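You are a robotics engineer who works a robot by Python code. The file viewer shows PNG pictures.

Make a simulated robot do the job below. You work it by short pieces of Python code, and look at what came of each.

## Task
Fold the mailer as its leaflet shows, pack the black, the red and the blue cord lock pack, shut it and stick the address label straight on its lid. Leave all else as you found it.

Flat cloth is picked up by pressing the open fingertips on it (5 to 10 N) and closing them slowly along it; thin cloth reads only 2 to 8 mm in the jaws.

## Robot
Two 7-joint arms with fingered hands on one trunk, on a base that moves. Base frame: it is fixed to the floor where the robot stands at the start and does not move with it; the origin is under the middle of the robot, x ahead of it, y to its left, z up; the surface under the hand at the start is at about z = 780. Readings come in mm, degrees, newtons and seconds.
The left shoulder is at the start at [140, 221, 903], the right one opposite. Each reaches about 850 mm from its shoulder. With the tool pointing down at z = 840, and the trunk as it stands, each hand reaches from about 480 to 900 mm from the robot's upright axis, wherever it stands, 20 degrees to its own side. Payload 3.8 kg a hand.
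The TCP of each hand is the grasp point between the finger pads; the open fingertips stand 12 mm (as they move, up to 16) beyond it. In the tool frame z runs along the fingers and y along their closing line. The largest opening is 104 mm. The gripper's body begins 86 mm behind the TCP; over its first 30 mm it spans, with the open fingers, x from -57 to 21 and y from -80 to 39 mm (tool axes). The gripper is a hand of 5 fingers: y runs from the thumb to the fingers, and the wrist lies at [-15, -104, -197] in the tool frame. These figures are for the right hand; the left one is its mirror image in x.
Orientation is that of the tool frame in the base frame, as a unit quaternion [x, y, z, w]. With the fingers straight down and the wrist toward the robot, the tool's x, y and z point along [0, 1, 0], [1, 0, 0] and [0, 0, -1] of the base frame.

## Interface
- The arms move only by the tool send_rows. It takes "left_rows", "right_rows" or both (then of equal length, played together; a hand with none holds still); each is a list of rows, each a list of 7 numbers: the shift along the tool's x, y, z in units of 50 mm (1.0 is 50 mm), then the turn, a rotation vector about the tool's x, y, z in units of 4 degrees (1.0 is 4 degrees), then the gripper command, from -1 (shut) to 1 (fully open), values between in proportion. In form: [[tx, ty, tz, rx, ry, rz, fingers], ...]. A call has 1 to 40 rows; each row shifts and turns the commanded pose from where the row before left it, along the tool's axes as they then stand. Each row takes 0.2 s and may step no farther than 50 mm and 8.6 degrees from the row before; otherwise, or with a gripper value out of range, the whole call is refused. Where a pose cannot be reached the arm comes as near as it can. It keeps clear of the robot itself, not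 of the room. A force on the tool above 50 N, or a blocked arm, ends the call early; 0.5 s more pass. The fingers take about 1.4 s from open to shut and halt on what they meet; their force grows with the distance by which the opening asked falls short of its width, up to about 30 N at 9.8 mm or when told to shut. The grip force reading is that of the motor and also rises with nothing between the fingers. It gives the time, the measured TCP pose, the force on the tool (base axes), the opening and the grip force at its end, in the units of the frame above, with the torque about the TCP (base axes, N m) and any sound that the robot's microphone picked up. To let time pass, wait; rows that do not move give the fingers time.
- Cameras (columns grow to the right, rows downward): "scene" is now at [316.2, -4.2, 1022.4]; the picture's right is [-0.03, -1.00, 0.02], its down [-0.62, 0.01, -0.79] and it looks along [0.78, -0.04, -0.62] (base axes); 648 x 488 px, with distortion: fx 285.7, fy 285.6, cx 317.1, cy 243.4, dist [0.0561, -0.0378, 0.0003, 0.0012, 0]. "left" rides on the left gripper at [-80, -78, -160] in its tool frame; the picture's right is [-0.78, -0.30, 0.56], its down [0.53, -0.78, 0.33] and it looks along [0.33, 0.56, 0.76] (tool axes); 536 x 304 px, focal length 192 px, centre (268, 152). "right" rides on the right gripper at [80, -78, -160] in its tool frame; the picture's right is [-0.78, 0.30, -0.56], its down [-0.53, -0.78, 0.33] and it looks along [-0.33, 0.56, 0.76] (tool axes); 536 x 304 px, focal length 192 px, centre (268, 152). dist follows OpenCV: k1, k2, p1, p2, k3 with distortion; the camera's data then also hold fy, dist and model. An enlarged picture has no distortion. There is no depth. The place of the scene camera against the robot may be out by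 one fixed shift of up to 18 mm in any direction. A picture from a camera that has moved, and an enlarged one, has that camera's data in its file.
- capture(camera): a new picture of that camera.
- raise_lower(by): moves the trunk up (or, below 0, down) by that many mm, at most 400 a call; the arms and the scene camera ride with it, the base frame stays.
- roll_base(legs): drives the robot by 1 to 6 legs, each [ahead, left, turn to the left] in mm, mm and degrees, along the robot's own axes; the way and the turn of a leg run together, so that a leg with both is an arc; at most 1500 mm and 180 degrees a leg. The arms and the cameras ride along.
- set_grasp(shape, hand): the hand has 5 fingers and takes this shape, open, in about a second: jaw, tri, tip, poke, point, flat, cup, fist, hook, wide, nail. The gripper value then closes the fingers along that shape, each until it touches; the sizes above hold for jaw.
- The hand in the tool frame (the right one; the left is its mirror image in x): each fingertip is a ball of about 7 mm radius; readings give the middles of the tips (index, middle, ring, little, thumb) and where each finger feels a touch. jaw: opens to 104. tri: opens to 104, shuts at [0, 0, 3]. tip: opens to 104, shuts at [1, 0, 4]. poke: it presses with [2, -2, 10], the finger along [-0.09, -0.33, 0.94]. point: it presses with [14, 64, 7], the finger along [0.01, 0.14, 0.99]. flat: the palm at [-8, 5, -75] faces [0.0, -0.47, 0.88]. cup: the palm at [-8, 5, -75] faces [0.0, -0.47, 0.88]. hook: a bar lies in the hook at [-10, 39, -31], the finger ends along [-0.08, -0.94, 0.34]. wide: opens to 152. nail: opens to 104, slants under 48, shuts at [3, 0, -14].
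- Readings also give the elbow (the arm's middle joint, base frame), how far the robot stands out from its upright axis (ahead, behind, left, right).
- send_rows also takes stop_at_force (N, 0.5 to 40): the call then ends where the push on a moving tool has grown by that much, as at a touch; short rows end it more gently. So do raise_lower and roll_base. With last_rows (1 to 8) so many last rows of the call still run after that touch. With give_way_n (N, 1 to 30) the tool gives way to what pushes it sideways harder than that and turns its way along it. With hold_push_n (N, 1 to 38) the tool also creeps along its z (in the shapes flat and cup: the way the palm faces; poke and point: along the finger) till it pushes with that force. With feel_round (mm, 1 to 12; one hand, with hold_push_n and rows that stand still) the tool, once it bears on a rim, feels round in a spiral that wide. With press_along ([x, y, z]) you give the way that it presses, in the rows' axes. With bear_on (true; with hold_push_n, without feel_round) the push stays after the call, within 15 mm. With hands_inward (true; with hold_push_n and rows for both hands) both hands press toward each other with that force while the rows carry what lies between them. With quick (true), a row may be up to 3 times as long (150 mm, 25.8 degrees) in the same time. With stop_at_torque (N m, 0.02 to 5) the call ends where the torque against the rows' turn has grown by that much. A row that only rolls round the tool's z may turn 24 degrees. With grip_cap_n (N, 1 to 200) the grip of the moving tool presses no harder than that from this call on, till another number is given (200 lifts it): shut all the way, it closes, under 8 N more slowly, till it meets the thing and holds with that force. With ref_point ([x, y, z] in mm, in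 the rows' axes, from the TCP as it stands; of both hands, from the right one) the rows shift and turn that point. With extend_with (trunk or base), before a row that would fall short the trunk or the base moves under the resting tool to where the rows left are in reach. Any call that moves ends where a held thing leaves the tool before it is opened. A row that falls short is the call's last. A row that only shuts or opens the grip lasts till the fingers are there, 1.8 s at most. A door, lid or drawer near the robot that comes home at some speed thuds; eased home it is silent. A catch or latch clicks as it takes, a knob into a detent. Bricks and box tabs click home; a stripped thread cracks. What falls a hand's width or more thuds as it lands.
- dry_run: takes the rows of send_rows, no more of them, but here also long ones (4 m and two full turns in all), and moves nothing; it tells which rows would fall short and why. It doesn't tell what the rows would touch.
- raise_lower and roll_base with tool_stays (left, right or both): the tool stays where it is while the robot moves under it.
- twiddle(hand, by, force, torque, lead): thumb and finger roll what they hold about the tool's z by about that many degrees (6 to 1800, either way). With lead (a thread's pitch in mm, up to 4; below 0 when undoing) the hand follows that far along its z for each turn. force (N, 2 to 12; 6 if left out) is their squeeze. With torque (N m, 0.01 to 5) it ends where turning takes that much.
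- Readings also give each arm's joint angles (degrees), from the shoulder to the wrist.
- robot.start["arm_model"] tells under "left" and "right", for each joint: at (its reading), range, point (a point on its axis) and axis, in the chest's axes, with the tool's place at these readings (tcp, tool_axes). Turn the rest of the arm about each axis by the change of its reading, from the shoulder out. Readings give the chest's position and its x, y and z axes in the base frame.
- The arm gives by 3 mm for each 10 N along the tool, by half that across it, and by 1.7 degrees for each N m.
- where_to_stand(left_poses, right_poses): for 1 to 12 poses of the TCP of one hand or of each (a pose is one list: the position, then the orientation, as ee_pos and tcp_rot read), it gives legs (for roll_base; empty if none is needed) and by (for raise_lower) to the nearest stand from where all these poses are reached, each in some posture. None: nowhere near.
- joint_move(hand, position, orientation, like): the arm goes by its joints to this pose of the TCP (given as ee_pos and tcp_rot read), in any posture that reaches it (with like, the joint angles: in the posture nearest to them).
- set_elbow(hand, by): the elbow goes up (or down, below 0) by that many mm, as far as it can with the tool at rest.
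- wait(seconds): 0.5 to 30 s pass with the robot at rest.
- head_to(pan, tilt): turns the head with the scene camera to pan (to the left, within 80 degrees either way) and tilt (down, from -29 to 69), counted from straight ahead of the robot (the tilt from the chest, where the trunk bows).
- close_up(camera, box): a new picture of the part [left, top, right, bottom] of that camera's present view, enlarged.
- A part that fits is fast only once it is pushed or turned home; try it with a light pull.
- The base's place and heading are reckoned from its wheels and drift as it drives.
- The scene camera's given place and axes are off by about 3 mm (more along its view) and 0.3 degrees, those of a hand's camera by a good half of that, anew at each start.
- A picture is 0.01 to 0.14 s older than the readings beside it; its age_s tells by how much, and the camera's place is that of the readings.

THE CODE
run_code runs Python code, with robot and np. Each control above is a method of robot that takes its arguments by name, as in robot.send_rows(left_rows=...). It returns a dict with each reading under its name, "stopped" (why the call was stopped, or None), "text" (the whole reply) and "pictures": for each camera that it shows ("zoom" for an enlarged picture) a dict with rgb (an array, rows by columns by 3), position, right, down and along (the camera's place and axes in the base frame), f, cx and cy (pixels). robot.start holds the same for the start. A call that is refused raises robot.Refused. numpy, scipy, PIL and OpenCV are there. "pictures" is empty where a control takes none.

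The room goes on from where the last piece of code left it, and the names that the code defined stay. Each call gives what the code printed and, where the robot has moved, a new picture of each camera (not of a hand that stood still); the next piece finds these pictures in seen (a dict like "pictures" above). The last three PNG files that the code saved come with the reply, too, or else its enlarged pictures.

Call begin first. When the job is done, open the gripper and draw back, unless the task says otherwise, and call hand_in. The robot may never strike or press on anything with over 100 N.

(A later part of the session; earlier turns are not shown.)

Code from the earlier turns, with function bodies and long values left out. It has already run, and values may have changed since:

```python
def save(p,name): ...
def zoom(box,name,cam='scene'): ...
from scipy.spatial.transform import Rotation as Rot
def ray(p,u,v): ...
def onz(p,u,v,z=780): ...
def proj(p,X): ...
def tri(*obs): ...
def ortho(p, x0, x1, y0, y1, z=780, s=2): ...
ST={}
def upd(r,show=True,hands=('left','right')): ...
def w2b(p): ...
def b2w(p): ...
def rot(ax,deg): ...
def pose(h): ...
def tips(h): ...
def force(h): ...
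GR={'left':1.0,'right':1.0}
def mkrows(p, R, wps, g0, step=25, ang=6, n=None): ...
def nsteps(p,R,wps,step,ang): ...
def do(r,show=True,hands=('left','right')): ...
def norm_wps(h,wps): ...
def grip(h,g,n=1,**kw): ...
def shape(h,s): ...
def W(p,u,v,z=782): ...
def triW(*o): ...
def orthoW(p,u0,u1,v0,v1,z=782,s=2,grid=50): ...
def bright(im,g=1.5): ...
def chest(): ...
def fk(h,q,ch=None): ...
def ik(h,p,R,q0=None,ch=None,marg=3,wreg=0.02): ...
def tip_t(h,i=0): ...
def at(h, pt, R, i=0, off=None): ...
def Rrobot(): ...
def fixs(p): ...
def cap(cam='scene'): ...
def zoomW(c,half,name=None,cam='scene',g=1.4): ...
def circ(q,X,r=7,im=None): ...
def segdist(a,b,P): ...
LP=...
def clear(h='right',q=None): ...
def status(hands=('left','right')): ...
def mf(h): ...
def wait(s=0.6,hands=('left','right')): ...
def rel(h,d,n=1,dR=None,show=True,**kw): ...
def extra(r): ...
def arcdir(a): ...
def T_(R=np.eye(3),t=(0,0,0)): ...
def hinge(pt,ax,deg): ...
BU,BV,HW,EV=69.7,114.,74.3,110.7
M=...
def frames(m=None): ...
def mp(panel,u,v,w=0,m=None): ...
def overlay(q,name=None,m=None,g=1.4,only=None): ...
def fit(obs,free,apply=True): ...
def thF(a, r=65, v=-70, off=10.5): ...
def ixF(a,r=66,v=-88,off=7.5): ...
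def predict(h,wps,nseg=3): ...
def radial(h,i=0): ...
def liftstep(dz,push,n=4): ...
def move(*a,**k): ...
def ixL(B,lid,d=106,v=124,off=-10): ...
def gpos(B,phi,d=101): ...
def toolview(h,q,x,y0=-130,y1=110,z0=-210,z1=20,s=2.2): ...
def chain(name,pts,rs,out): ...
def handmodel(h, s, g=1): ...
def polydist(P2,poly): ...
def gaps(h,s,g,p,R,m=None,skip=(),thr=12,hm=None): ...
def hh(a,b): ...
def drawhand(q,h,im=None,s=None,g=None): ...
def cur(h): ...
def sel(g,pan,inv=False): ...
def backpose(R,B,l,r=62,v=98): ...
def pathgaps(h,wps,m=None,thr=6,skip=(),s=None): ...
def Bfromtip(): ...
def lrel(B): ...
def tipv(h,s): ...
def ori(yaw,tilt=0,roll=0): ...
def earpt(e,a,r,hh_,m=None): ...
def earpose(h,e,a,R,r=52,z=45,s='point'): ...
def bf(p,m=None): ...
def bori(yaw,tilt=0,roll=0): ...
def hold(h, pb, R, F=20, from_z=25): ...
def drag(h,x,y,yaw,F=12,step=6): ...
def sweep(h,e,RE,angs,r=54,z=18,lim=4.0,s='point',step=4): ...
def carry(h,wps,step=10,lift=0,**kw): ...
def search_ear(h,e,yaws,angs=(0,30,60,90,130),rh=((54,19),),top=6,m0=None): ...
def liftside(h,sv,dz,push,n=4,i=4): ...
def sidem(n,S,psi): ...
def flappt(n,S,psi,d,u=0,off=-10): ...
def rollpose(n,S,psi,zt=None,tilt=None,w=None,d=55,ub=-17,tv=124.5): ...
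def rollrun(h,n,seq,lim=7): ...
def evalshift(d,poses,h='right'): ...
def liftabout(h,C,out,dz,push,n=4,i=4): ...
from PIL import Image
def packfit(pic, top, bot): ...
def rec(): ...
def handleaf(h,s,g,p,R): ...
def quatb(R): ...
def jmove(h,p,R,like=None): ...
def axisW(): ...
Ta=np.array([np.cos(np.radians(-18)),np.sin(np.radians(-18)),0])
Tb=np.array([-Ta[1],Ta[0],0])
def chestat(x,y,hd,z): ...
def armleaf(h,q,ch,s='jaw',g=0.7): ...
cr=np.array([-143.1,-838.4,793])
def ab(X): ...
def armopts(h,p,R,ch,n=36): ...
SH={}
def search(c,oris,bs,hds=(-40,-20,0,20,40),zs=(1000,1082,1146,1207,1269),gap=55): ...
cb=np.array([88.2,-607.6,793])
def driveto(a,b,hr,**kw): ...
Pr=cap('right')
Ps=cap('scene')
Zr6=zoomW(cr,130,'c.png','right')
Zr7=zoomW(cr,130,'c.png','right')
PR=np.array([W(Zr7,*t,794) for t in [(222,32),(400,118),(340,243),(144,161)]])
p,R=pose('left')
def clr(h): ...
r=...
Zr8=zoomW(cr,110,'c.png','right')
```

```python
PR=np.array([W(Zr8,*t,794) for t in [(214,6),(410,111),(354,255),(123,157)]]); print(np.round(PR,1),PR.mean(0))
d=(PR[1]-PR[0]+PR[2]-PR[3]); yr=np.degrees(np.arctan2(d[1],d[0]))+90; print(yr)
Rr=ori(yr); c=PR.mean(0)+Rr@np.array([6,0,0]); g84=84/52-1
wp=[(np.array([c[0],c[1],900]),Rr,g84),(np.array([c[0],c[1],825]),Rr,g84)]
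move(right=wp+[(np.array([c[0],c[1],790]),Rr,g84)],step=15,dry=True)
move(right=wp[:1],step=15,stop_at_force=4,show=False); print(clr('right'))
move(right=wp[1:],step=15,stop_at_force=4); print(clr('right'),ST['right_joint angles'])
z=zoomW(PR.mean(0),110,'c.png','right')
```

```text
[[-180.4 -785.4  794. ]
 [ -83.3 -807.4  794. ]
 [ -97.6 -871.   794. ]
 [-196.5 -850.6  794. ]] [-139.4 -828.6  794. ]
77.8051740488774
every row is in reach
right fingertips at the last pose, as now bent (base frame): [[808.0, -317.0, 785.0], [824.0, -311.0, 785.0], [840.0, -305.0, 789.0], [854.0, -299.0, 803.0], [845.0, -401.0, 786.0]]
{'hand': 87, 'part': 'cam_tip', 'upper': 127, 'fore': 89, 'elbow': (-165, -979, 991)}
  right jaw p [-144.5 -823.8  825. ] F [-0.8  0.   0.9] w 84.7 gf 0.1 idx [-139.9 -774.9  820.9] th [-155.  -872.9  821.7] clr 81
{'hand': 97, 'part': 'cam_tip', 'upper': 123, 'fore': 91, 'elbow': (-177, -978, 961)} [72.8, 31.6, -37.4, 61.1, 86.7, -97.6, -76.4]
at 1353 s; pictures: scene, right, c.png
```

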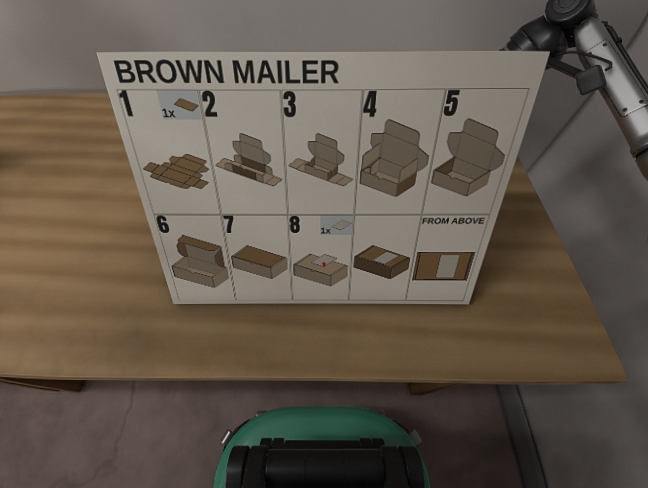

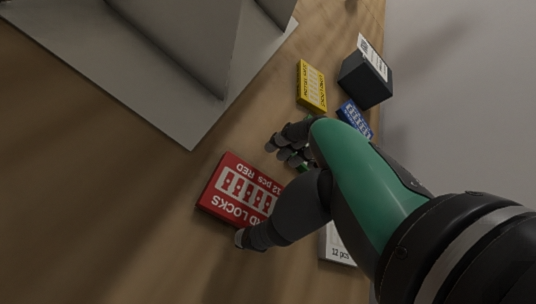

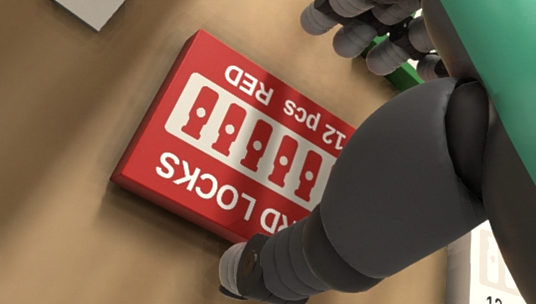

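```python
print([np.round(W(z,*px,794),1) for px in [(201,29),(119,172)]],c)
r=move(right=[(np.array([c[0],c[1],798]),Rr,g84)],step=5,stop_at_force=3,show=False)
r=move(right=[(np.array([c[0],c[1],789]),Rr,g84)],step=1.5,stop_at_force=2.5)
QUIET={'left'}
rel('right',[0,0,0.7],1,show=False)
grip('right',-0.2,3,grip_cap_n=10)
rel('right',[0,0,50],6,stop_at_force=6)
QUIET={'left','right'}
z=zoomW(pose('right')[0],110,'a.png','right')
```

```text
[array([-179.2, -786.5,  794. ]), array([-195.1, -849.9,  794. ])] [-145.3 -827.4  794. ]
STOPPED: stopped in row 8 (right hand): the force on the tool changed by as much as was asked; the commanded pose now lies on the row's line, as far along as the tool go
  right jaw p [-146.3 -828.3  791.6] F [-0.3  0.7  0.1] w 84.7 gf 0.1 idx [-141.9 -779.4  787.3] th [-156.8 -877.4  788.4] clr 82
  touch right m W[-127.5 -780.4  781.1]
  touch right i W[-144.9 -796.2  787.2] m W[-128.7 -797.8  787.1] r W[-110.8 -803.6  792.1] t W[-152.2 -861.3  789.6]
  right jaw p [-145.6 -829.   792.5] F [0.5 0.5 1.2] w 59.7 gf 9.7 idx [-142.9 -790.9  788.3] th [-153.8 -866.2  789.2] clr 82
  touch right i W[-144.9 -794.8  837.8] m W[-128.4 -799.9  836.9] r W[-112.2 -803.1  841.1] t W[-151.7 -860.3  838.6]
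  right jaw p [-145.9 -828.4  841.7] F [-0.1 -0.   0.1] w 59.7 gf 10.7 idx [-144.3 -791.5  837.7] th [-154.2 -865.6  838.4] clr 82
at 1362 s; pictures: scene, right, a.png
```

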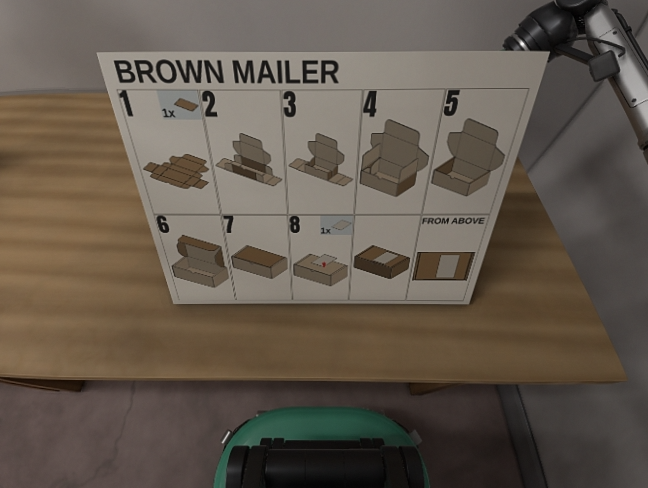

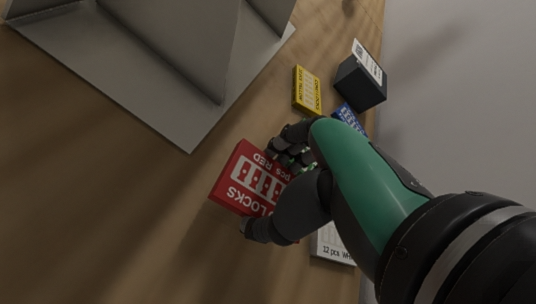

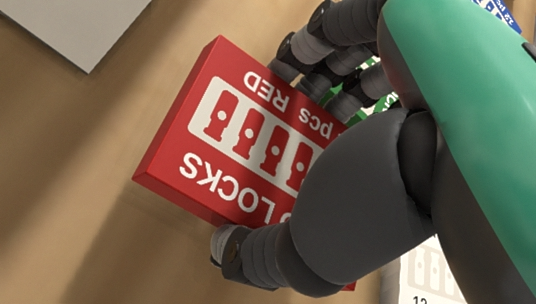

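```python
p,R=pose('right')
move(right=[(np.array([p[0]-5,p[1]-8,975]),R)],step=15,stop_at_force=5,show=False); print(clr('right'))
for k in range(2):
    r=do(robot.raise_lower(by=90,stop_at_force=6),False); print(r.get('stopped'),clr('right'),clr('left'),chest()[0][2])
status()
```

```text
{'hand': 100, 'part': 'i', 'upper': 137, 'fore': 106, 'elbow': (-157, -981, 1034)}
None {'hand': 105, 'part': 'i', 'upper': 149, 'fore': 137, 'elbow': (-166, -932, 1140)} {'hand': 208, 'part': 'i_tip', 'upper': 376, 'fore': 407, 'elbow': (-511, -116, 1216)} 1173.2
None {'hand': 143, 'part': 'i_tip', 'upper': 230, 'fore': 231, 'elbow': (-178, -897, 1279)} {'hand': 273, 'part': 'i_tip', 'upper': 439, 'fore': 473, 'elbow': (-512, -112, 1311)} 1263.9
  left tri p [-169.  -181.4 1272.8] F [-0.5 -1.   0.8] w 51.5 gf 0.1 idx [-153.2 -212.4 1275.1] th [-190.7 -156.1 1263.6] 
  right jaw p [-152.5 -836.8 1155.1] F [1.6 0.2 0.7] w 59.4 gf 10.4 idx [-150.4 -799.4 1150.4] th [-160.6 -873.2 1151.7] clr 154
at 1380 s; pictures: scene, right, left
```

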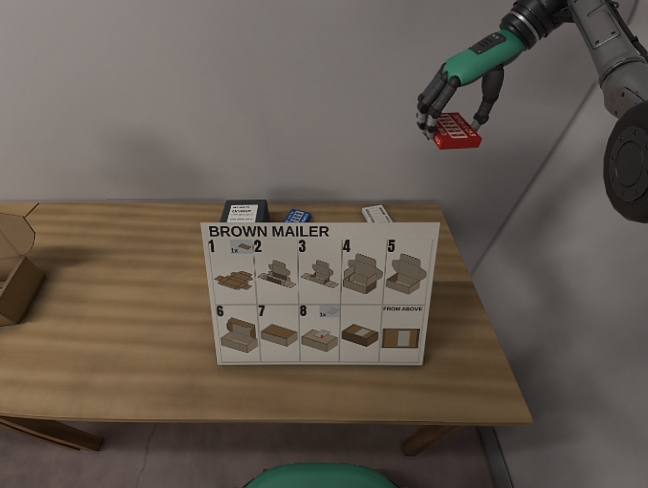

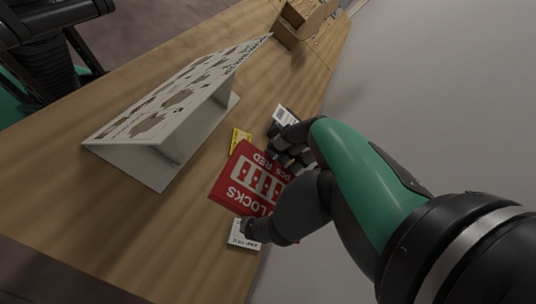

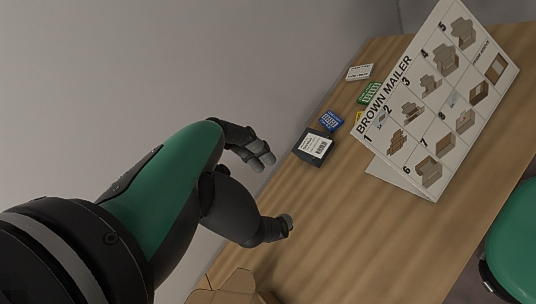

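```python
r=do(robot.roll_base(legs=[[-104,0,0],[0,655,0],[0,0,18.2]]),False); print(r.get('stopped'),axisW())
wp=[(np.array([-20,-20,1170.]),ori(45)),(np.array([-70,0,1150.]),bori(0))]
move(right=wp,step=25,stop_at_force=6,show=False)
do(robot.raise_lower(by=-180),False)
do(robot.head_to(pan=-5,tilt=28),False)
status(); print(ST['right_joint angles'],clr('right'))
z=zoomW(bf([0,0,60]),190,'a.png','scene'); overlay(z,'b.png')
```

```text
None (np.float64(-555.1463153686852), np.float64(193.72887443276184), 0.5)
  left tri p [-178.7  589.2 1091.9] F [ 0.5 -0.1 -0.3] w 51.5 gf 0.1 idx [-153.9  564.7 1094.1] th [-207.2  606.5 1082.8] 
  right jaw p [-68.5  -0.1 970.4] F [ 0.2 -0.1 -1. ] w 60.0 gf 10.1 idx [-29.9   0.7 966.1] th [-106.1    5.1  967.4] clr 111
[64.8, 44.3, -27.7, 128.9, 46.3, -115.2, 53.5] {'hand': 332, 'part': 'palm', 'upper': 106, 'fore': 126, 'elbow': (-209, -298, 953)}
at 1395 s; pictures: scene, right, left, a.png, b.png
```

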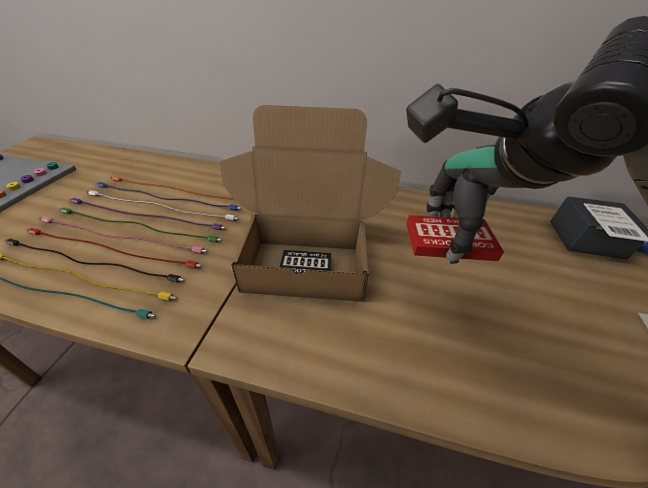

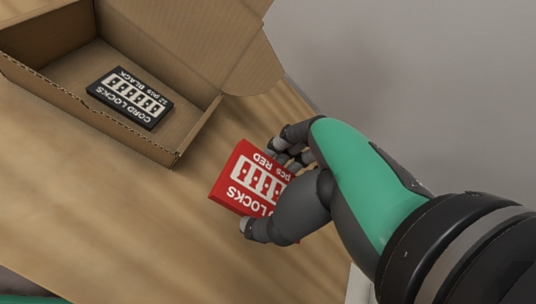

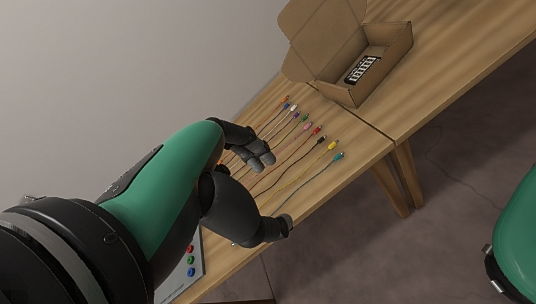

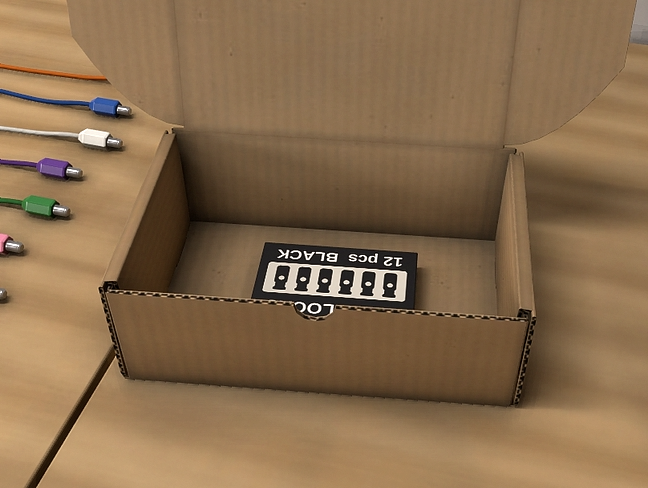

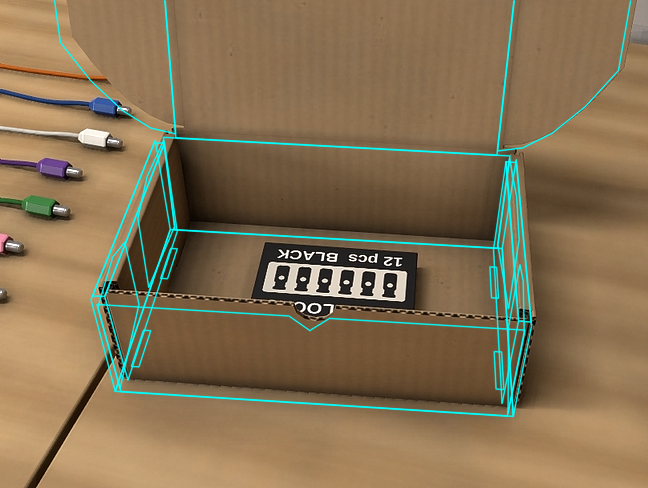

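```python
Mold=dict(M)
fit([(z,'base',(-BU,BV),(124,379)),(z,'base',(-BU,-BV),(518,405))],['x','y','yaw'])
zr=zoomW(bf([0,0,30]),150,'a.png','right'); overlay(zr,'b.png')
```

```text
{'x': 57.8, 'y': 177.4, 'yaw': -8.2} err [0.2 0.2]
at 1395 s; pictures: a.png, b.png
```

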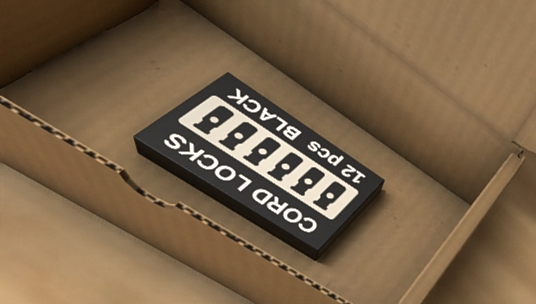

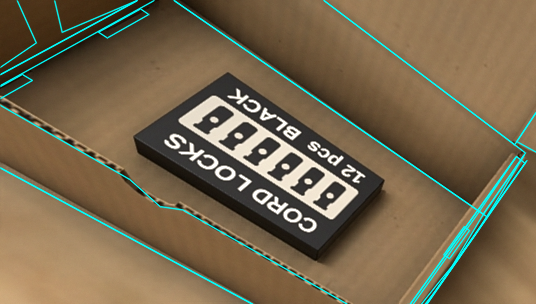

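```python
PK=np.array([W(zr,*t,796) for t in [(228,72),(384,179),(319,251),(134,136)]]); Bi=np.linalg.inv(frames()['base'])
print(np.round([(Bi@np.r_[x,1])[:3] for x in PK],1))
ck=PK.mean(0); Rp=bori(0); pp=np.array([ck[0],ck[1],808])+Rp@np.array([6,0,0])
wp=[(pp+[-25,0,130],Rp),(pp+[0,0,80],Rp)]
print(pathgaps('right',[(a,b,0.17) for a,b in wp+[(pp,Rp)]],thr=12))
move(right=wp,step=20,stop_at_force=5,show=False)
move(right=[(pp+[0,0,8],Rp)],step=10,stop_at_force=3,show=False)
r=move(right=[(pp+[0,0,-5],Rp)],step=1.5,stop_at_force=2)
z=zoomW(bf([0,0,30]),130,'a.png','right')
```

```text
[[ 39.3  50.7  14. ]
 [ 37.8 -49.   14. ]
 [-28.7 -49.1  14. ]
 [-26.4  51.7  14. ]]
{'m/B': 10.1, 'm/lid': 11.4}
STOPPED: stopped in row 7 (right hand): the force on the tool changed by as much as was asked; the commanded pose now lies on the row's line, as far along as the tool go
  right jaw p [ 64.5 184.  811. ] F [ 0.4  0.2 -0.8] w 60.0 gf 10.3 idx [103.1 184.7 806.9] th [ 27.  189.2 807.8] clr 214
at 1412 s; pictures: scene, right, a.png
```

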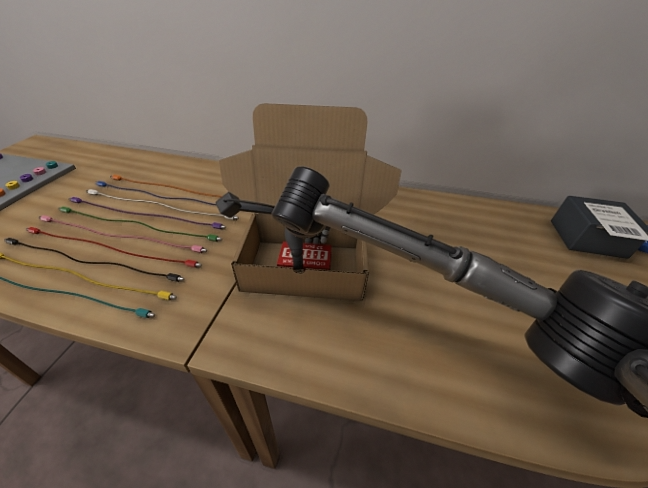

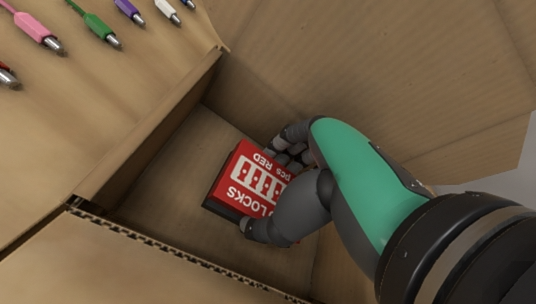

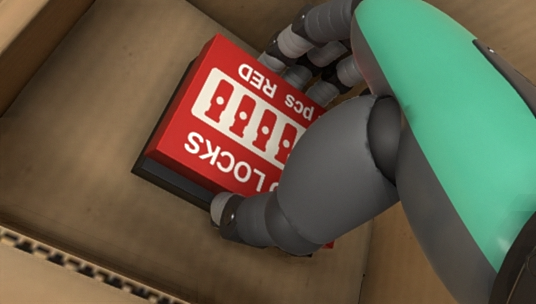

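```python
grip('right',0.45,3)
rel('right',[0,0,30],6,stop_at_force=4,show=False)
rel('right',[-15,0,100],8,stop_at_force=4,show=False)
z=zoomW(bf([0,0,20]),150,'a.png','right')
move(right=[(np.array([-60,60,1000.]),bori(0))],step=25,stop_at_force=5)
Rb=ori(-37.5)
for a,b,hr,zc in [(-520,-350,-40,1000),(-520,-330,-55,1043),(-510,-300,-70,1043),(-510,-350,-70,1082),(-500,-330,-80,1082)]:
    xy=Ta*a+Tb*b; ch=chestat(xy[0],xy[1],hr-18,zc); q=[70,60,-50,70,90,-60,0]; out=[]
    for dz in (0,120):
        q,e1,e2=ik('left',cb+[0,0,dz],Rb,q,ch,marg=5); c,pts=armleaf('left',q,ch); out.append((e1+e2,round(c),np.round(q).astype(int).tolist(),ab(pts[3])))
    print(a,b,hr,zc,'Lsh',ab(ch[0]+ch[1]@SH['left']),'Rsh',ab(ch[0]+ch[1]@SH['right']),out)
```

```text
right jaw p [ 65.  183.9 811.4] F [-0.9  0.6  0.1] w 77.3 gf 0.2 idx [109.8 183.4 807.7] th [ 19.9 190.9 808.4] clr 214
  right jaw p [ -60.6   58.3 1001.3] F [-0.4  0.  -0.3] w 76.4 gf 0.1 idx [-15.8  57.5 997.6] th [-105.6   65.5  998.3] clr 133
-520 -350 -40 1000 Lsh (-300, -246, 986) Rsh (-584, -585, 986) [(0.0, 79, [92, 45, -58, 70, 47, -74, 40], (-12, -240, 929)), (0.0, 43, [106, 41, -56, 64, 50, -85, 34], (-7, -263, 979))]
-520 -330 -55 1043 Lsh (-290, -273, 1032) Rsh (-652, -526, 1032) [(0.0, 74, [74, 66, -52, 77, 50, -67, 46], (-6, -230, 971)), (0.0, 50, [88, 64, -48, 75, 52, -82, 38], (1, -247, 1001))]
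-510 -300 -70 1043 Lsh (-273, -304, 1032) Rsh (-689, -455, 1032) [(0.0, 67, [65, 92, -56, 86, 62, -57, 55], (9, -223, 1036)), (0.0, 62, [75, 91, -46, 85, 64, -75, 45], (10, -227, 1041))]
-510 -350 -70 1082 Lsh (-277, -343, 1073) Rsh (-693, -494, 1073) [(0.0, 50, [61, 97, -66, 87, 63, -47, 58], (-1, -244, 1088)), (0.0, 65, [68, 100, -55, 89, 70, -64, 47], (-8, -230, 1104))]
-500 -330 -80 1082 Lsh (-270, -363, 1073) Rsh (-705, -440, 1073) [(0.0, 47, [67, 110, -80, 91, 67, -41, 62], (0, -258, 1121)), (0.0, 73, [70, 116, -66, 93, 76, -57, 49], (-14, -236, 1140))]
at 1428 s; pictures: scene, right, a.png
```

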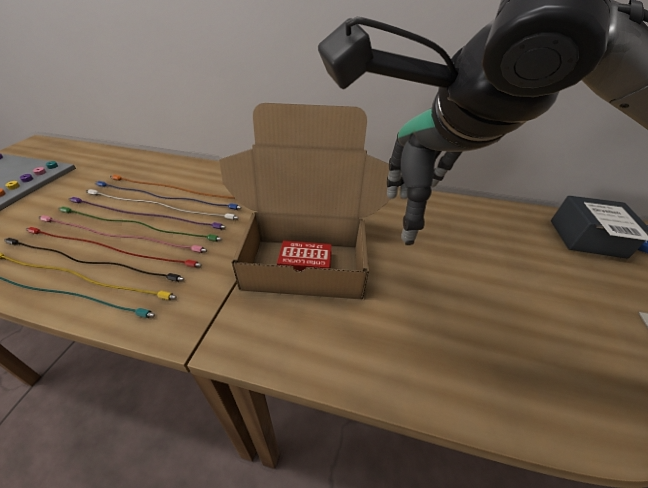

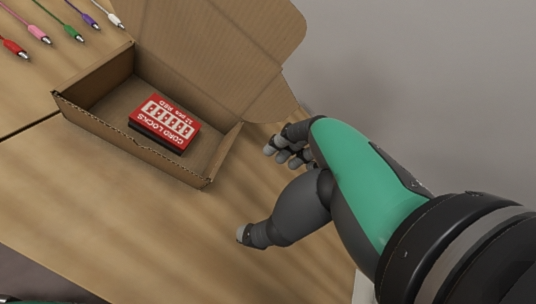

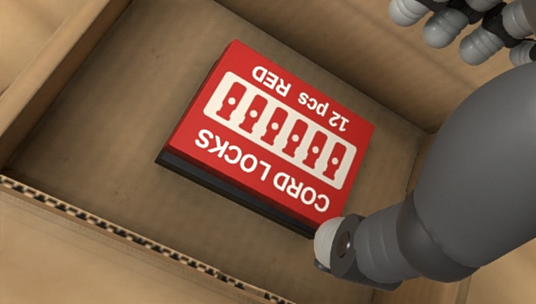

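```python
def relp(ahead,left,z):
    x,y,hd=axisW(); return np.array([x,y,0])+rot('z',hd)@np.array([ahead,left,z],float)
def relo(yaw,tilt=0,roll=0): return ori(axisW()[2]+yaw,tilt,roll)
do(robot.raise_lower(by=170),False)
wl=[(relp(380,540,1180),relo(20))]; wr=[(relp(430,-260,1170),relo(-10))]
print(predict('left',wl),predict('right',wr))
move(left=wl,right=wr,step=25,dry=True)
move(left=wl,right=wr,step=25,stop_at_force=6)
print(ST['left_joint angles'],ST['right_joint angles'],ST['stands out'],clr('left'),clr('right'))
```

```text
(999, 0, array([ 56.1, 114.4, -43.5, 108.3,  93.5, -62.5,  23.5])) (222, 0, array([  59. ,   64.1,  -30. ,  127.9,   61.6, -102.9,   54.4]))
every row is in reach
left fingertips at the last pose, as now bent (base frame): [[-1.0, 972.0, 1176.0], [-14.0, 982.0, 1176.0], [-52.0, 961.0, 1235.0], [-62.0, 967.0, 1242.0], [-49.0, 924.0, 1177.0]]
right fingertips at the last pose, as now bent (base frame): [[481.0, 325.0, 1168.0], [488.0, 310.0, 1168.0], [495.0, 294.0, 1172.0], [502.0, 281.0, 1186.0], [400.0, 285.0, 1169.0]]
  left tri p [-180.2  736.4 1178.6] F [ 0.1 -0.6  0.2] w 51.5 gf 0.1 idx [-145.6  739.9 1175.2] th [-212.6  724.9 1175.2] 
  right jaw p [-124.5  -61.6 1172.4] F [ 0.6 -0.  -0.7] w 76.4 gf 0.0 idx [ -79.7  -63.  1168.6] th [-169.4  -53.7 1169.5] clr 276
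[54.9, 115.1, -43.3, 108.7, 93.7, -61.1, 24.2] [65.6, 68.1, -37.9, 127.9, 64.7, -98.8, 56.1] [504.0, 384.0, 606.0, 562.0] {'hand': 1030, 'part': 'cam_tip', 'upper': 845, 'fore': 1107, 'elbow': (-793, 465, 1334)} {'hand': 296, 'part': 'l_tip', 'upper': 271, 'fore': 291, 'elbow': (-300, -403, 1216)}
at 1438 s; pictures: scene, right, left
```

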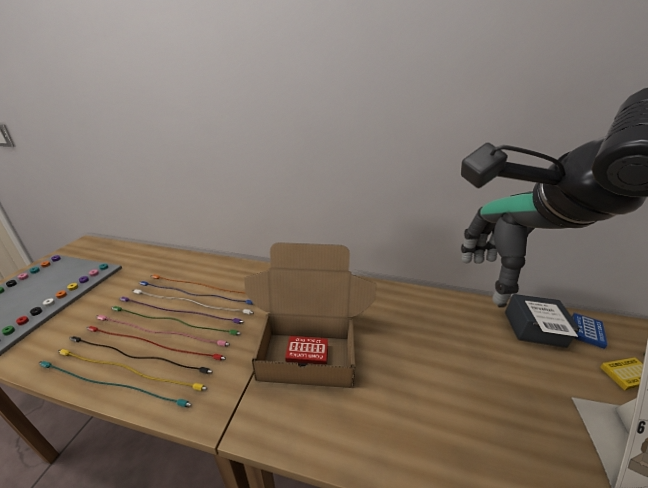

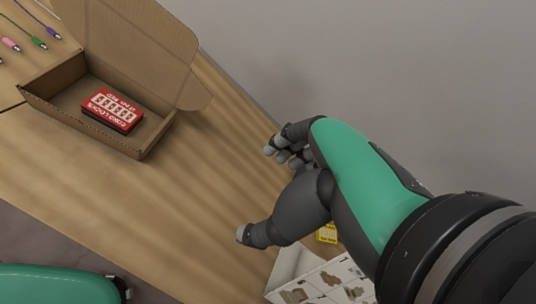

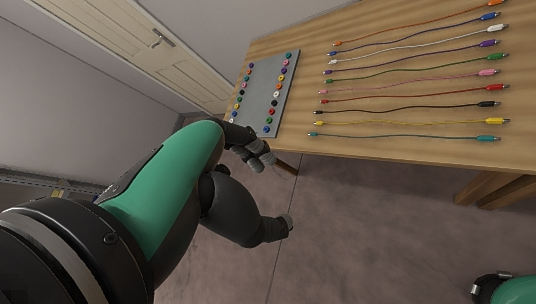

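```python
driveto(-590,-290,0)
driveto(-590,-290,-55)
do(robot.head_to(pan=35,tilt=40),False)
status(); print(clr('left'),clr('right'))
Ps=cap('scene')
```

```text
axis (-596, -284, 0) hr 0.2 None
axis (-590, -287, 0) hr -55.9 None
  left tri p [ -21.8 -311.6 1179.8] F [ 0.2  0.3 -0.9] w 51.5 gf 0.0 idx [  -8.9 -343.9 1176.4] th [ -41.7 -283.6 1176.3] 
  right jaw p [-777.3 -580.9 1171.9] F [0.3 0.6 0.4] w 76.4 gf 0.0 idx [-766.5 -624.3 1168.1] th [-782.  -535.5 1169. ] clr 524
{'hand': 169, 'part': 'i_tip', 'upper': 421, 'fore': 323, 'elbow': (-206, 27, 1334)} {'hand': 516, 'part': 'i_tip', 'upper': 693, 'fore': 644, 'elbow': (-908, -683, 1217)}
at 1446 s; pictures: scene, right, left
```

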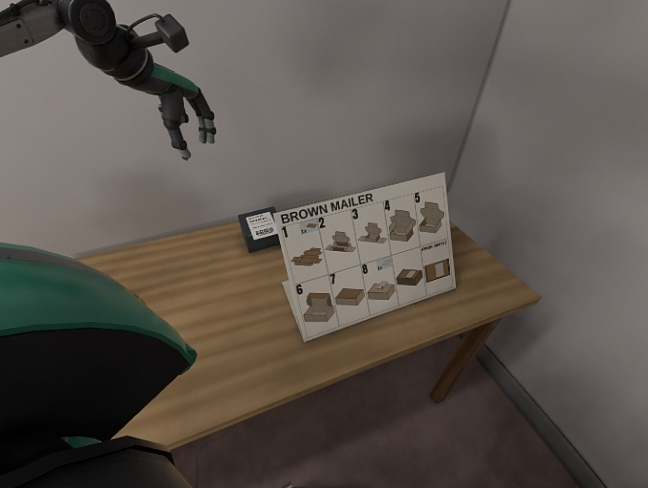

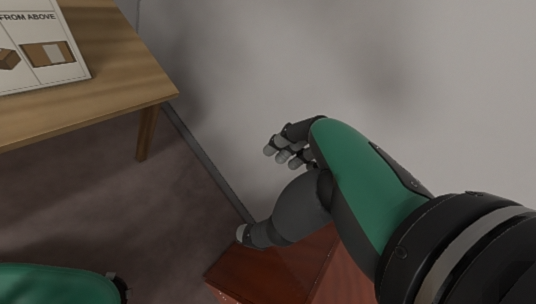

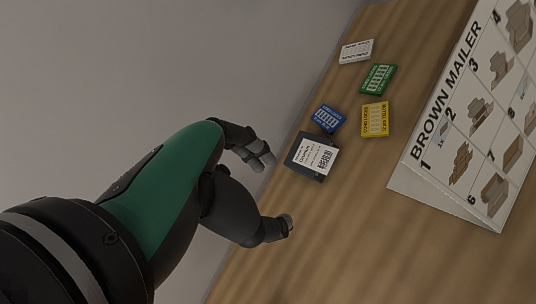

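```python
Pl=cap('left')
print('edge',[ab(W(Ps,*px,780)) for px in [(170,445),(400,352),(541,297)]])
print('leaflet BL',ab(W(Ps,304,341,784)),ab(W(Pl,499,233,784)),'TL',ab(triW((Ps,273,213),(Pl,399,161))[0]))
driveto(-522,-290,-56)
Pl=cap('left')
Zl9=zoomW(np.array([95,-520,820]),170,'a.png','left')
print(clr('left'))
```

```text
edge [(-239, -136, 780), (-242, -613, 780), (-244, -1022, 780)]
leaflet BL (-142, -423, 784) (-149, -406, 784) TL (5, -414, 1044)
axis (-521, -291, 0) hr -55.7 None
{'hand': 201, 'part': 't_tip', 'upper': 369, 'fore': 328, 'elbow': (-137, 26, 1333)}
at 1448 s; pictures: scene, right, left, a.png
```

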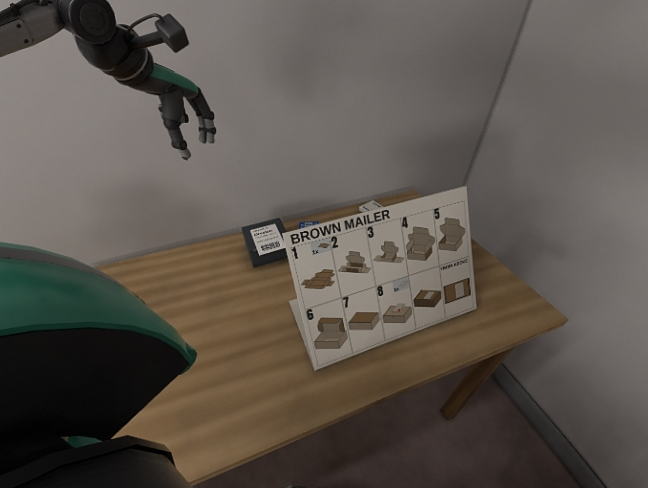

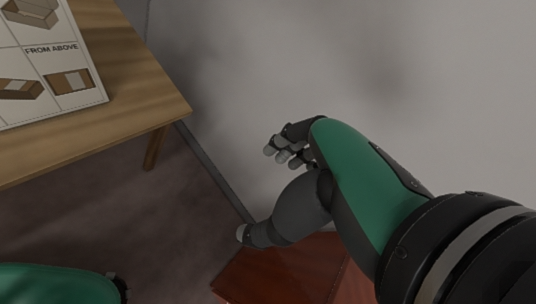

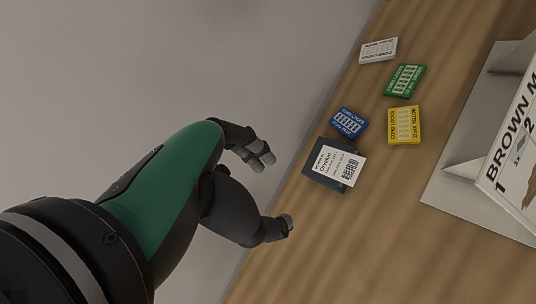

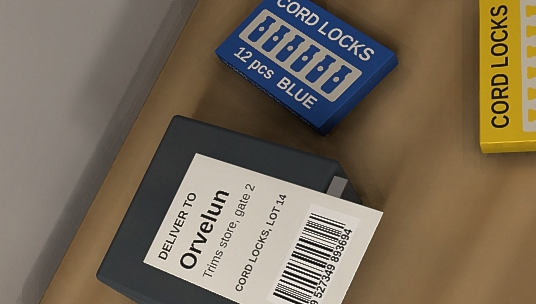

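```python
Zl9=zoomW(np.array([100,-470,840]),150,'a.png','left')
for k in range(2):
    r=do(robot.raise_lower(by=-100,stop_at_force=6),False); print(r.get('stopped'),clr('left'),chest()[0][2])
shape('left','wide'); status()
for g in (0.6,0.5,0.3):
    grip('left',g,3,grip_cap_n=10); print(g,ST['left_grip_width'],ST['left_fingertips'])
Zl10=zoomW(np.array([100,-470,840]),150,'b.png','left')
```

```text
None {'hand': 162, 'part': 't_tip', 'upper': 304, 'fore': 246, 'elbow': (-149, 18, 1242)} 1151.4
None {'hand': 101, 'part': 'cam_tip', 'upper': 227, 'fore': 178, 'elbow': (-164, 4, 1140)} 1045.2
  left wide p [  39.8 -333.7  978.9] F [-0.  -0.2 -0.2] w 151.2 gf 0.1 idx [  83.2 -403.8  993.8] th [  -9.1 -266.7  992.1] 
  right jaw p [-713.6 -603.8  972.6] F [-0.1  0.3 -0.2] w 76.4 gf 0.0 idx [-702.8 -647.2  968.9] th [-718.3 -558.4  969.6] clr 369
  left wide p [  39.7 -333.6  978.8] F [ 0.7 -0.2  1.2] w 122.3 gf 0.0 idx [  74.6 -391.8  981.2] th [  -1.1 -280.2  981.7] 
0.6 122.3 [[-6.4, 67.6, -2.1], [11.4, 67.7, -0.5], [28.0, 67.8, -5.2], [42.9, 65.3, -25.0], [-1.1, -67.2, -3.2]]
  left wide p [  39.7 -333.6  978.8] F [-0.2  0.1  0.6] w 113.4 gf 0.1 idx [  72.8 -388.1  979. ] th [   2.6 -283.3  979.1] 
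0.5 113.4 [[-5.7, 63.5, 0.1], [11.8, 64.0, 0.7], [27.1, 65.4, -2.0], [42.1, 60.4, -20.6], [0.0, -62.5, -0.6]]
  left wide p [  39.7 -333.6  978.8] F [ 0.1 -0.2  1.2] w 99.1 gf 0.0 idx [  66.2 -380.5  975.7] th [   4.9 -286.5  977.3] 
0.3 99.1 [[-6.5, 53.4, 3.3], [10.8, 57.4, 3.6], [27.3, 56.6, 0.5], [43.5, 55.9, -18.4], [0.0, -58.6, 1.2]]
at 1468 s; pictures: scene, right, left, a.png, b.png
```

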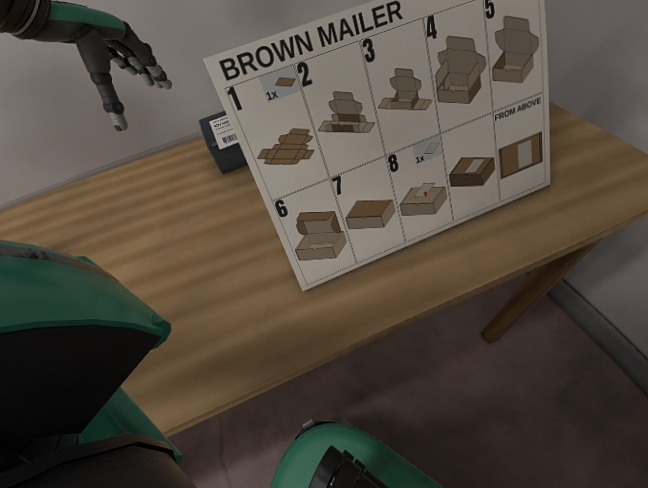

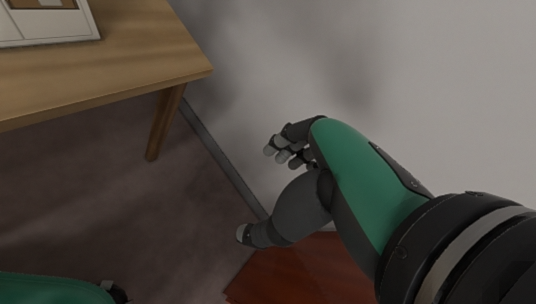

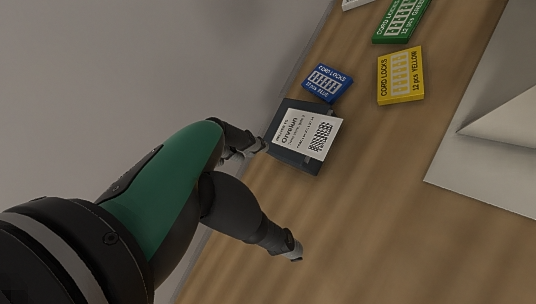

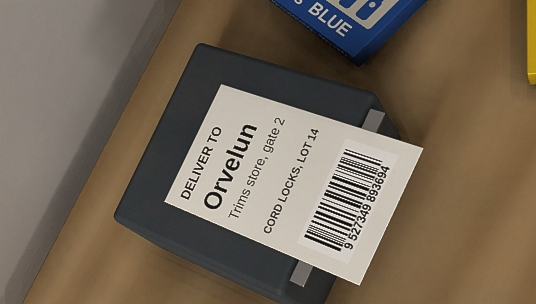

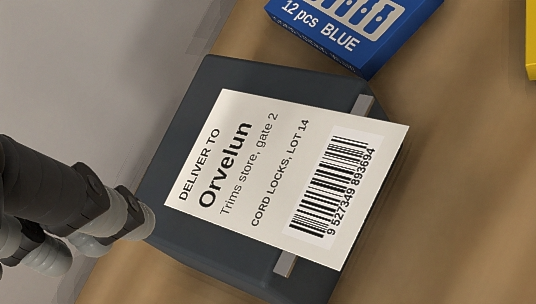

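```python
LB=[]
for a,b in zip([(222,84),(423,147),(360,286),(164,202),(199,44),(375,94),(373,108),(302,288)],[(223,89),(410,125),(339,271),(164,202),(207,54),(368,80),(361,93),(286,277)]):
    X,e=triW((Zl9,*a),(Zl10,*b)); LB.append(X); print(np.round(X,1),np.round(e,1),ab(X))
LB=np.array(LB); print([round(np.linalg.norm(LB[i]-LB[(i+1)%4]),1) for i in range(4)])
Zb10=zoomW(np.array([88,-607,795]),120,'a.png','left')
```

```text
[ 125.3 -502.9  859.8] [0.8 0.8] (275, -440, 860)
[  17.3 -470.3  860.8] [0.6 0.6] (162, -442, 861)
[  36.8 -395.9  868.6] [0.5 0.5] (157, -365, 869)
[ 145.2 -430.1  864.3] [0.4 0.4] (271, -364, 864)
[ 143.6 -529.2  858.7] [0.3 0.3] (300, -459, 859)
[  43.4 -500.5  855. ] [0.2 0.2] (196, -463, 855)
[  42.7 -489.9  861.3] [0.9 0.9] (192, -453, 861)
[  65.  -392.6  862.1] [0.2 0.2] (183, -353, 862)
[np.float64(112.8), np.float64(77.3), np.float64(113.8), np.float64(75.6)]
at 1468 s; pictures: a.png
```

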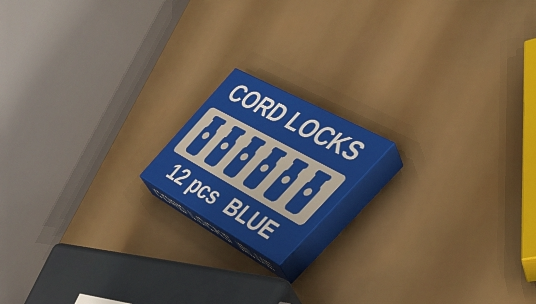

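```python
PB=np.array([W(Zb10,*t,794.5) for t in [(236,68),(396,144),(280,266),(140,177)]]); print(np.round(PB,1),PB.mean(0),[ab(x) for x in PB])
d=(PB[0]-PB[1]+PB[3]-PB[2]); yb=np.degrees(np.arctan2(d[1],d[0])); print(yb)
Rb=ori(yb); cB=PB.mean(0)+Rb@np.array([-5,0,0]); cB[2]=791
names,P,r=handmodel('left','jaw',1.3); X=P@Rb.T+cB
A=np.c_[X@Ta,X@Tb,X[:,2]]
lo=np.array([180,-468,780]);hi=np.array([305,-335,862])
dd=np.linalg.norm(np.maximum(np.maximum(lo-A,A-hi),0),axis=1)-r
print({str(n):round(dd[names==n].min()) for n in np.unique(names)})
print('thumb tip',ab(cB+Rb@[0,-67,0]),'yellow',[ab(W(Zb10,*t,794)) for t in [(527,40),(523,270)]])
wl=[(np.array([cB[0]-10,cB[1]+40,930]),Rb,0.6),(np.array([cB[0],cB[1],890]),Rb,0.6),(cB,Rb,0.6)]
move(left=wl,step=20,dry=True)
```

```text
[[ 112.1 -661.   794.5]
 [  33.2 -599.2  794.5]
 [  74.  -547.5  794.5]
 [ 152.3 -608.3  794.5]] [  92.9 -604.   794.5] [(311, -594, 794), (217, -560, 794), (240, -498, 794), (333, -531, 794)]
-37.97299079404399
{'cam': 112, 'cam_tip': 139, 'i': 90, 'i_tip': 107, 'l': 42, 'l_tip': 74, 'm': 74, 'm_tip': 94, 'palm': 39, 'palm_tip': 46, 'r': 57, 'r_tip': 81, 't': 52, 't_tip': 52, 'wrist': 53, 'wrist_tip': 72}
thumb tip (210, -528, 791) yellow [(186, -610, 794), (148, -512, 794)]
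every row is in reach
left fingertips at the last pose, as now bent (base frame): [[965.0, -57.0, 788.0], [971.0, -40.0, 789.0], [972.0, -24.0, 792.0], [972.0, -8.0, 810.0], [855.0, -39.0, 790.0]]
at 1468 s; pictures: scene
```

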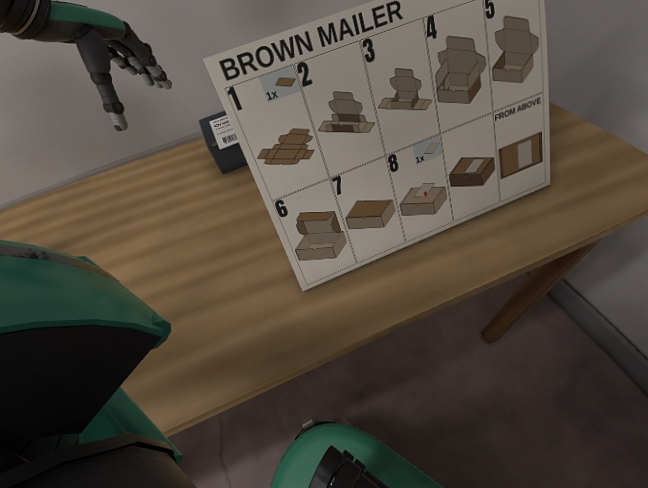

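```python
def lpredict(h,wps):
    p,R=pose(h);q=np.array(ST[h+'_joint angles']);worst=999
    for p1,R1,g in norm_wps(h,wps):
        rv=Rot.from_matrix(R.T@R1).as_rotvec(); k=int(np.linalg.norm(p1-p)//40+1)
        for j in range(1,k+1):
            q,ep,er=ik(h,p+(p1-p)*j/k,R@Rot.from_rotvec(rv*j/k).as_matrix(),q); worst=min(worst,armleaf(h,q,None)[0])
        p,R=p1,R1
    return round(worst),np.round(q)
print(lpredict('left',wl))
move(left=[(np.array([80,-460,935.]),Rb,0.6)],step=20,stop_at_force=4,show=False); print(clr('left'))
move(left=wl[:1],step=20,stop_at_force=4,show=False); print(clr('left'))
move(left=[(np.array([cB[0],cB[1],880]),Rb,0.6)],step=15,stop_at_force=4); print(clr('left'),ST['left_joint angles'])
z=zoomW(PB.mean(0),120,'a.png','left')
```

```text
(54, array([ 68.,  57., -38.,  72.,  41., -71.,  41.]))
{'hand': 104, 'part': 'cam_tip', 'upper': 212, 'fore': 107, 'elbow': (-42, -85, 1073)}
{'hand': 132, 'part': 'wrist_tip', 'upper': 112, 'fore': 60, 'elbow': (0, -225, 967)}
  left wide p [  88.8 -607.8  880.3] F [-0.6  0.  -1.1] w 117.7 gf 0.0 idx [ 135.5 -651.9  880.6] th [  34.7 -566.4  883.3] 
{'hand': 138, 'part': 'wrist_tip', 'upper': 83, 'fore': 56, 'elbow': (-4, -260, 955)} [74.4, 52.1, -27.9, 71.5, 36.2, -84.6, 33.2]
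at 1482 s; pictures: scene, left, a.png
```

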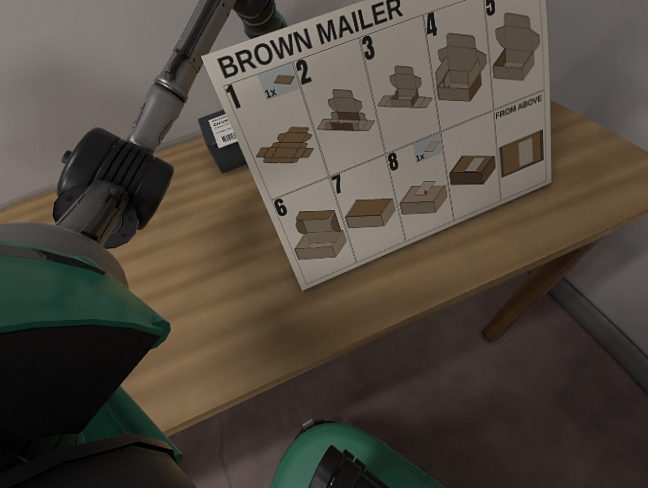

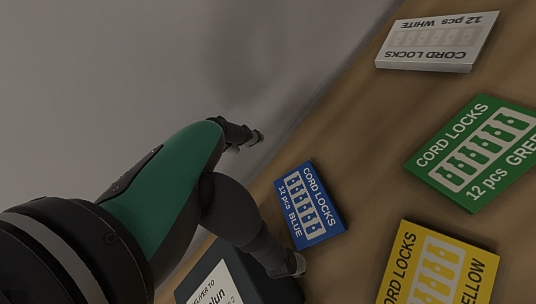

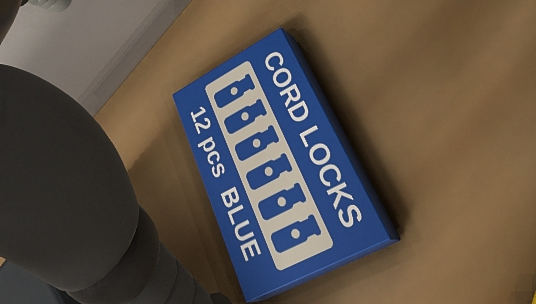

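```python
PB=np.array([W(z,*t,794.5) for t in [(280,28),(391,238),(247,302),(172,94)]]); print(np.round(PB,1),PB.mean(0))
d=(PB[0]-PB[1]+PB[3]-PB[2]); yb=np.degrees(np.arctan2(d[1],d[0])); print(yb)
Rb=ori(yb); cB=PB.mean(0)+Rb@np.array([-5,0,0]); cB[2]=791
move(left=[(np.array([cB[0],cB[1],825]),Rb,0.6)],step=12,stop_at_force=4); print(clr('left'))
r=move(left=[(np.array([cB[0],cB[1],797]),Rb,0.6)],step=6,stop_at_force=3); print(clr('left'))
if not r.get('stopped'): r=move(left=[(np.array([cB[0],cB[1],784]),Rb,0.6)],step=1.5,stop_at_force=2.5)
print(np.round(tips('left'),1),clr('left'))
```

```text
[[ 113.1 -658.5  794.5]
 [  33.5 -597.6  794.5]
 [  74.1 -545.1  794.5]
 [ 153.7 -607.   794.5]] [  93.6 -602.1  794.5]
-37.6683411589915
  left wide p [  90.3 -604.9  826. ] F [-0.8 -0.2  0.2] w 117.7 gf 0.1 idx [ 137.8 -649.5  826.1] th [  36.1 -563.7  829.1] 
{'hand': 138, 'part': 'wrist_tip', 'upper': 96, 'fore': 73, 'elbow': (-10, -245, 934)}
  left wide p [  90.2 -606.3  797.7] F [0.4 0.1 0.4] w 117.7 gf 0.1 idx [ 136.6 -651.1  797.3] th [  36.  -565.2  800.8] 
{'hand': 144, 'part': 'wrist_tip', 'upper': 96, 'fore': 78, 'elbow': (-13, -245, 924)}
STOPPED: stopped in row 10 (left hand): the force on the tool changed by as much as was asked; the commanded pose now lies on the row's line, as far along as the tool go
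  left wide p [  90.  -606.9  785.2] F [-1.4 -0.3  1.2] w 123.2 gf 0.0 idx [ 140.5 -653.6  788.3] th [  35.7 -565.8  788. ] 
[[ 140.5 -653.6  788.3]
 [ 150.4 -640.5  786.7]
 [ 161.1 -626.1  790.7]
 [ 167.  -612.1  809.7]
 [  35.7 -565.8  788. ]] {'hand': 148, 'part': 'wrist_tip', 'upper': 98, 'fore': 82, 'elbow': (-15, -243, 921)}
at 1490 s; pictures: scene, left
```

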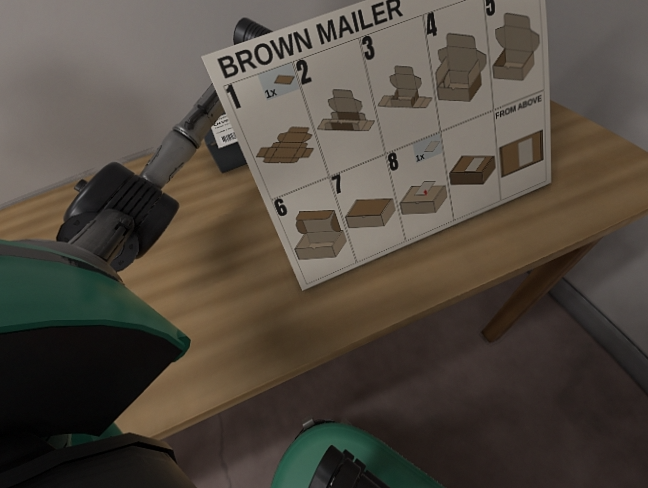

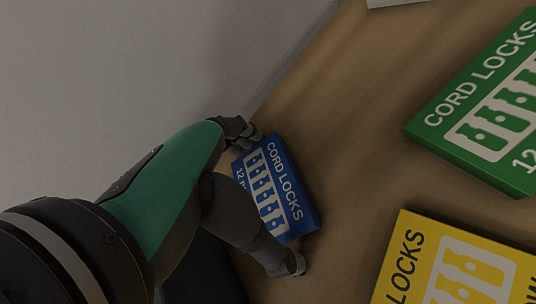

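```python
QUIET={'right'}
p,R=pose('left')
move(left=[(p+[0,0,4.5],Rb,0.6)],step=3,show=False)
grip('left',0.42,2,grip_cap_n=10)
grip('left',0.05,3,grip_cap_n=10)
rel('left',[0,0,40],6,stop_at_force=6)
QUIET={'left','right'}
z=zoomW(pose('left')[0],120,'a.png','left')
```

```text
touch left m W[ 147.5 -639.9  780. ]
  left wide p [  89.7 -607.3  790.6] F [0.3 0.4 2. ] w 107.7 gf 0.0 idx [ 134.8 -648.8  788.6] th [  40.  -569.7  789.3] 
  touch left i W[ 124.3 -640.   794.2] m W[ 137.  -630.7  783.6] r W[ 145.2 -614.8  791.3] t W[  48.4 -577.3  796.9]
  left wide p [  89.5 -606.6  791.5] F [ 1.  -0.1  3.1] w 91.5 gf 9.6 idx [ 129.  -643.6  789.1] th [  43.3 -571.4  789.4] 
STOPPED: stopped in row 6 (left hand): the held thing left the tool; the commanded pose is now the measured one
  left wide p [  89.6 -608.1  818.3] F [-0.7 -0.2 -0.5] w 78.3 gf 0.2 idx [ 123.9 -641.   814.4] th [  52.2 -580.7  815.6]
at 1496 s; pictures: scene, left, a.png
```

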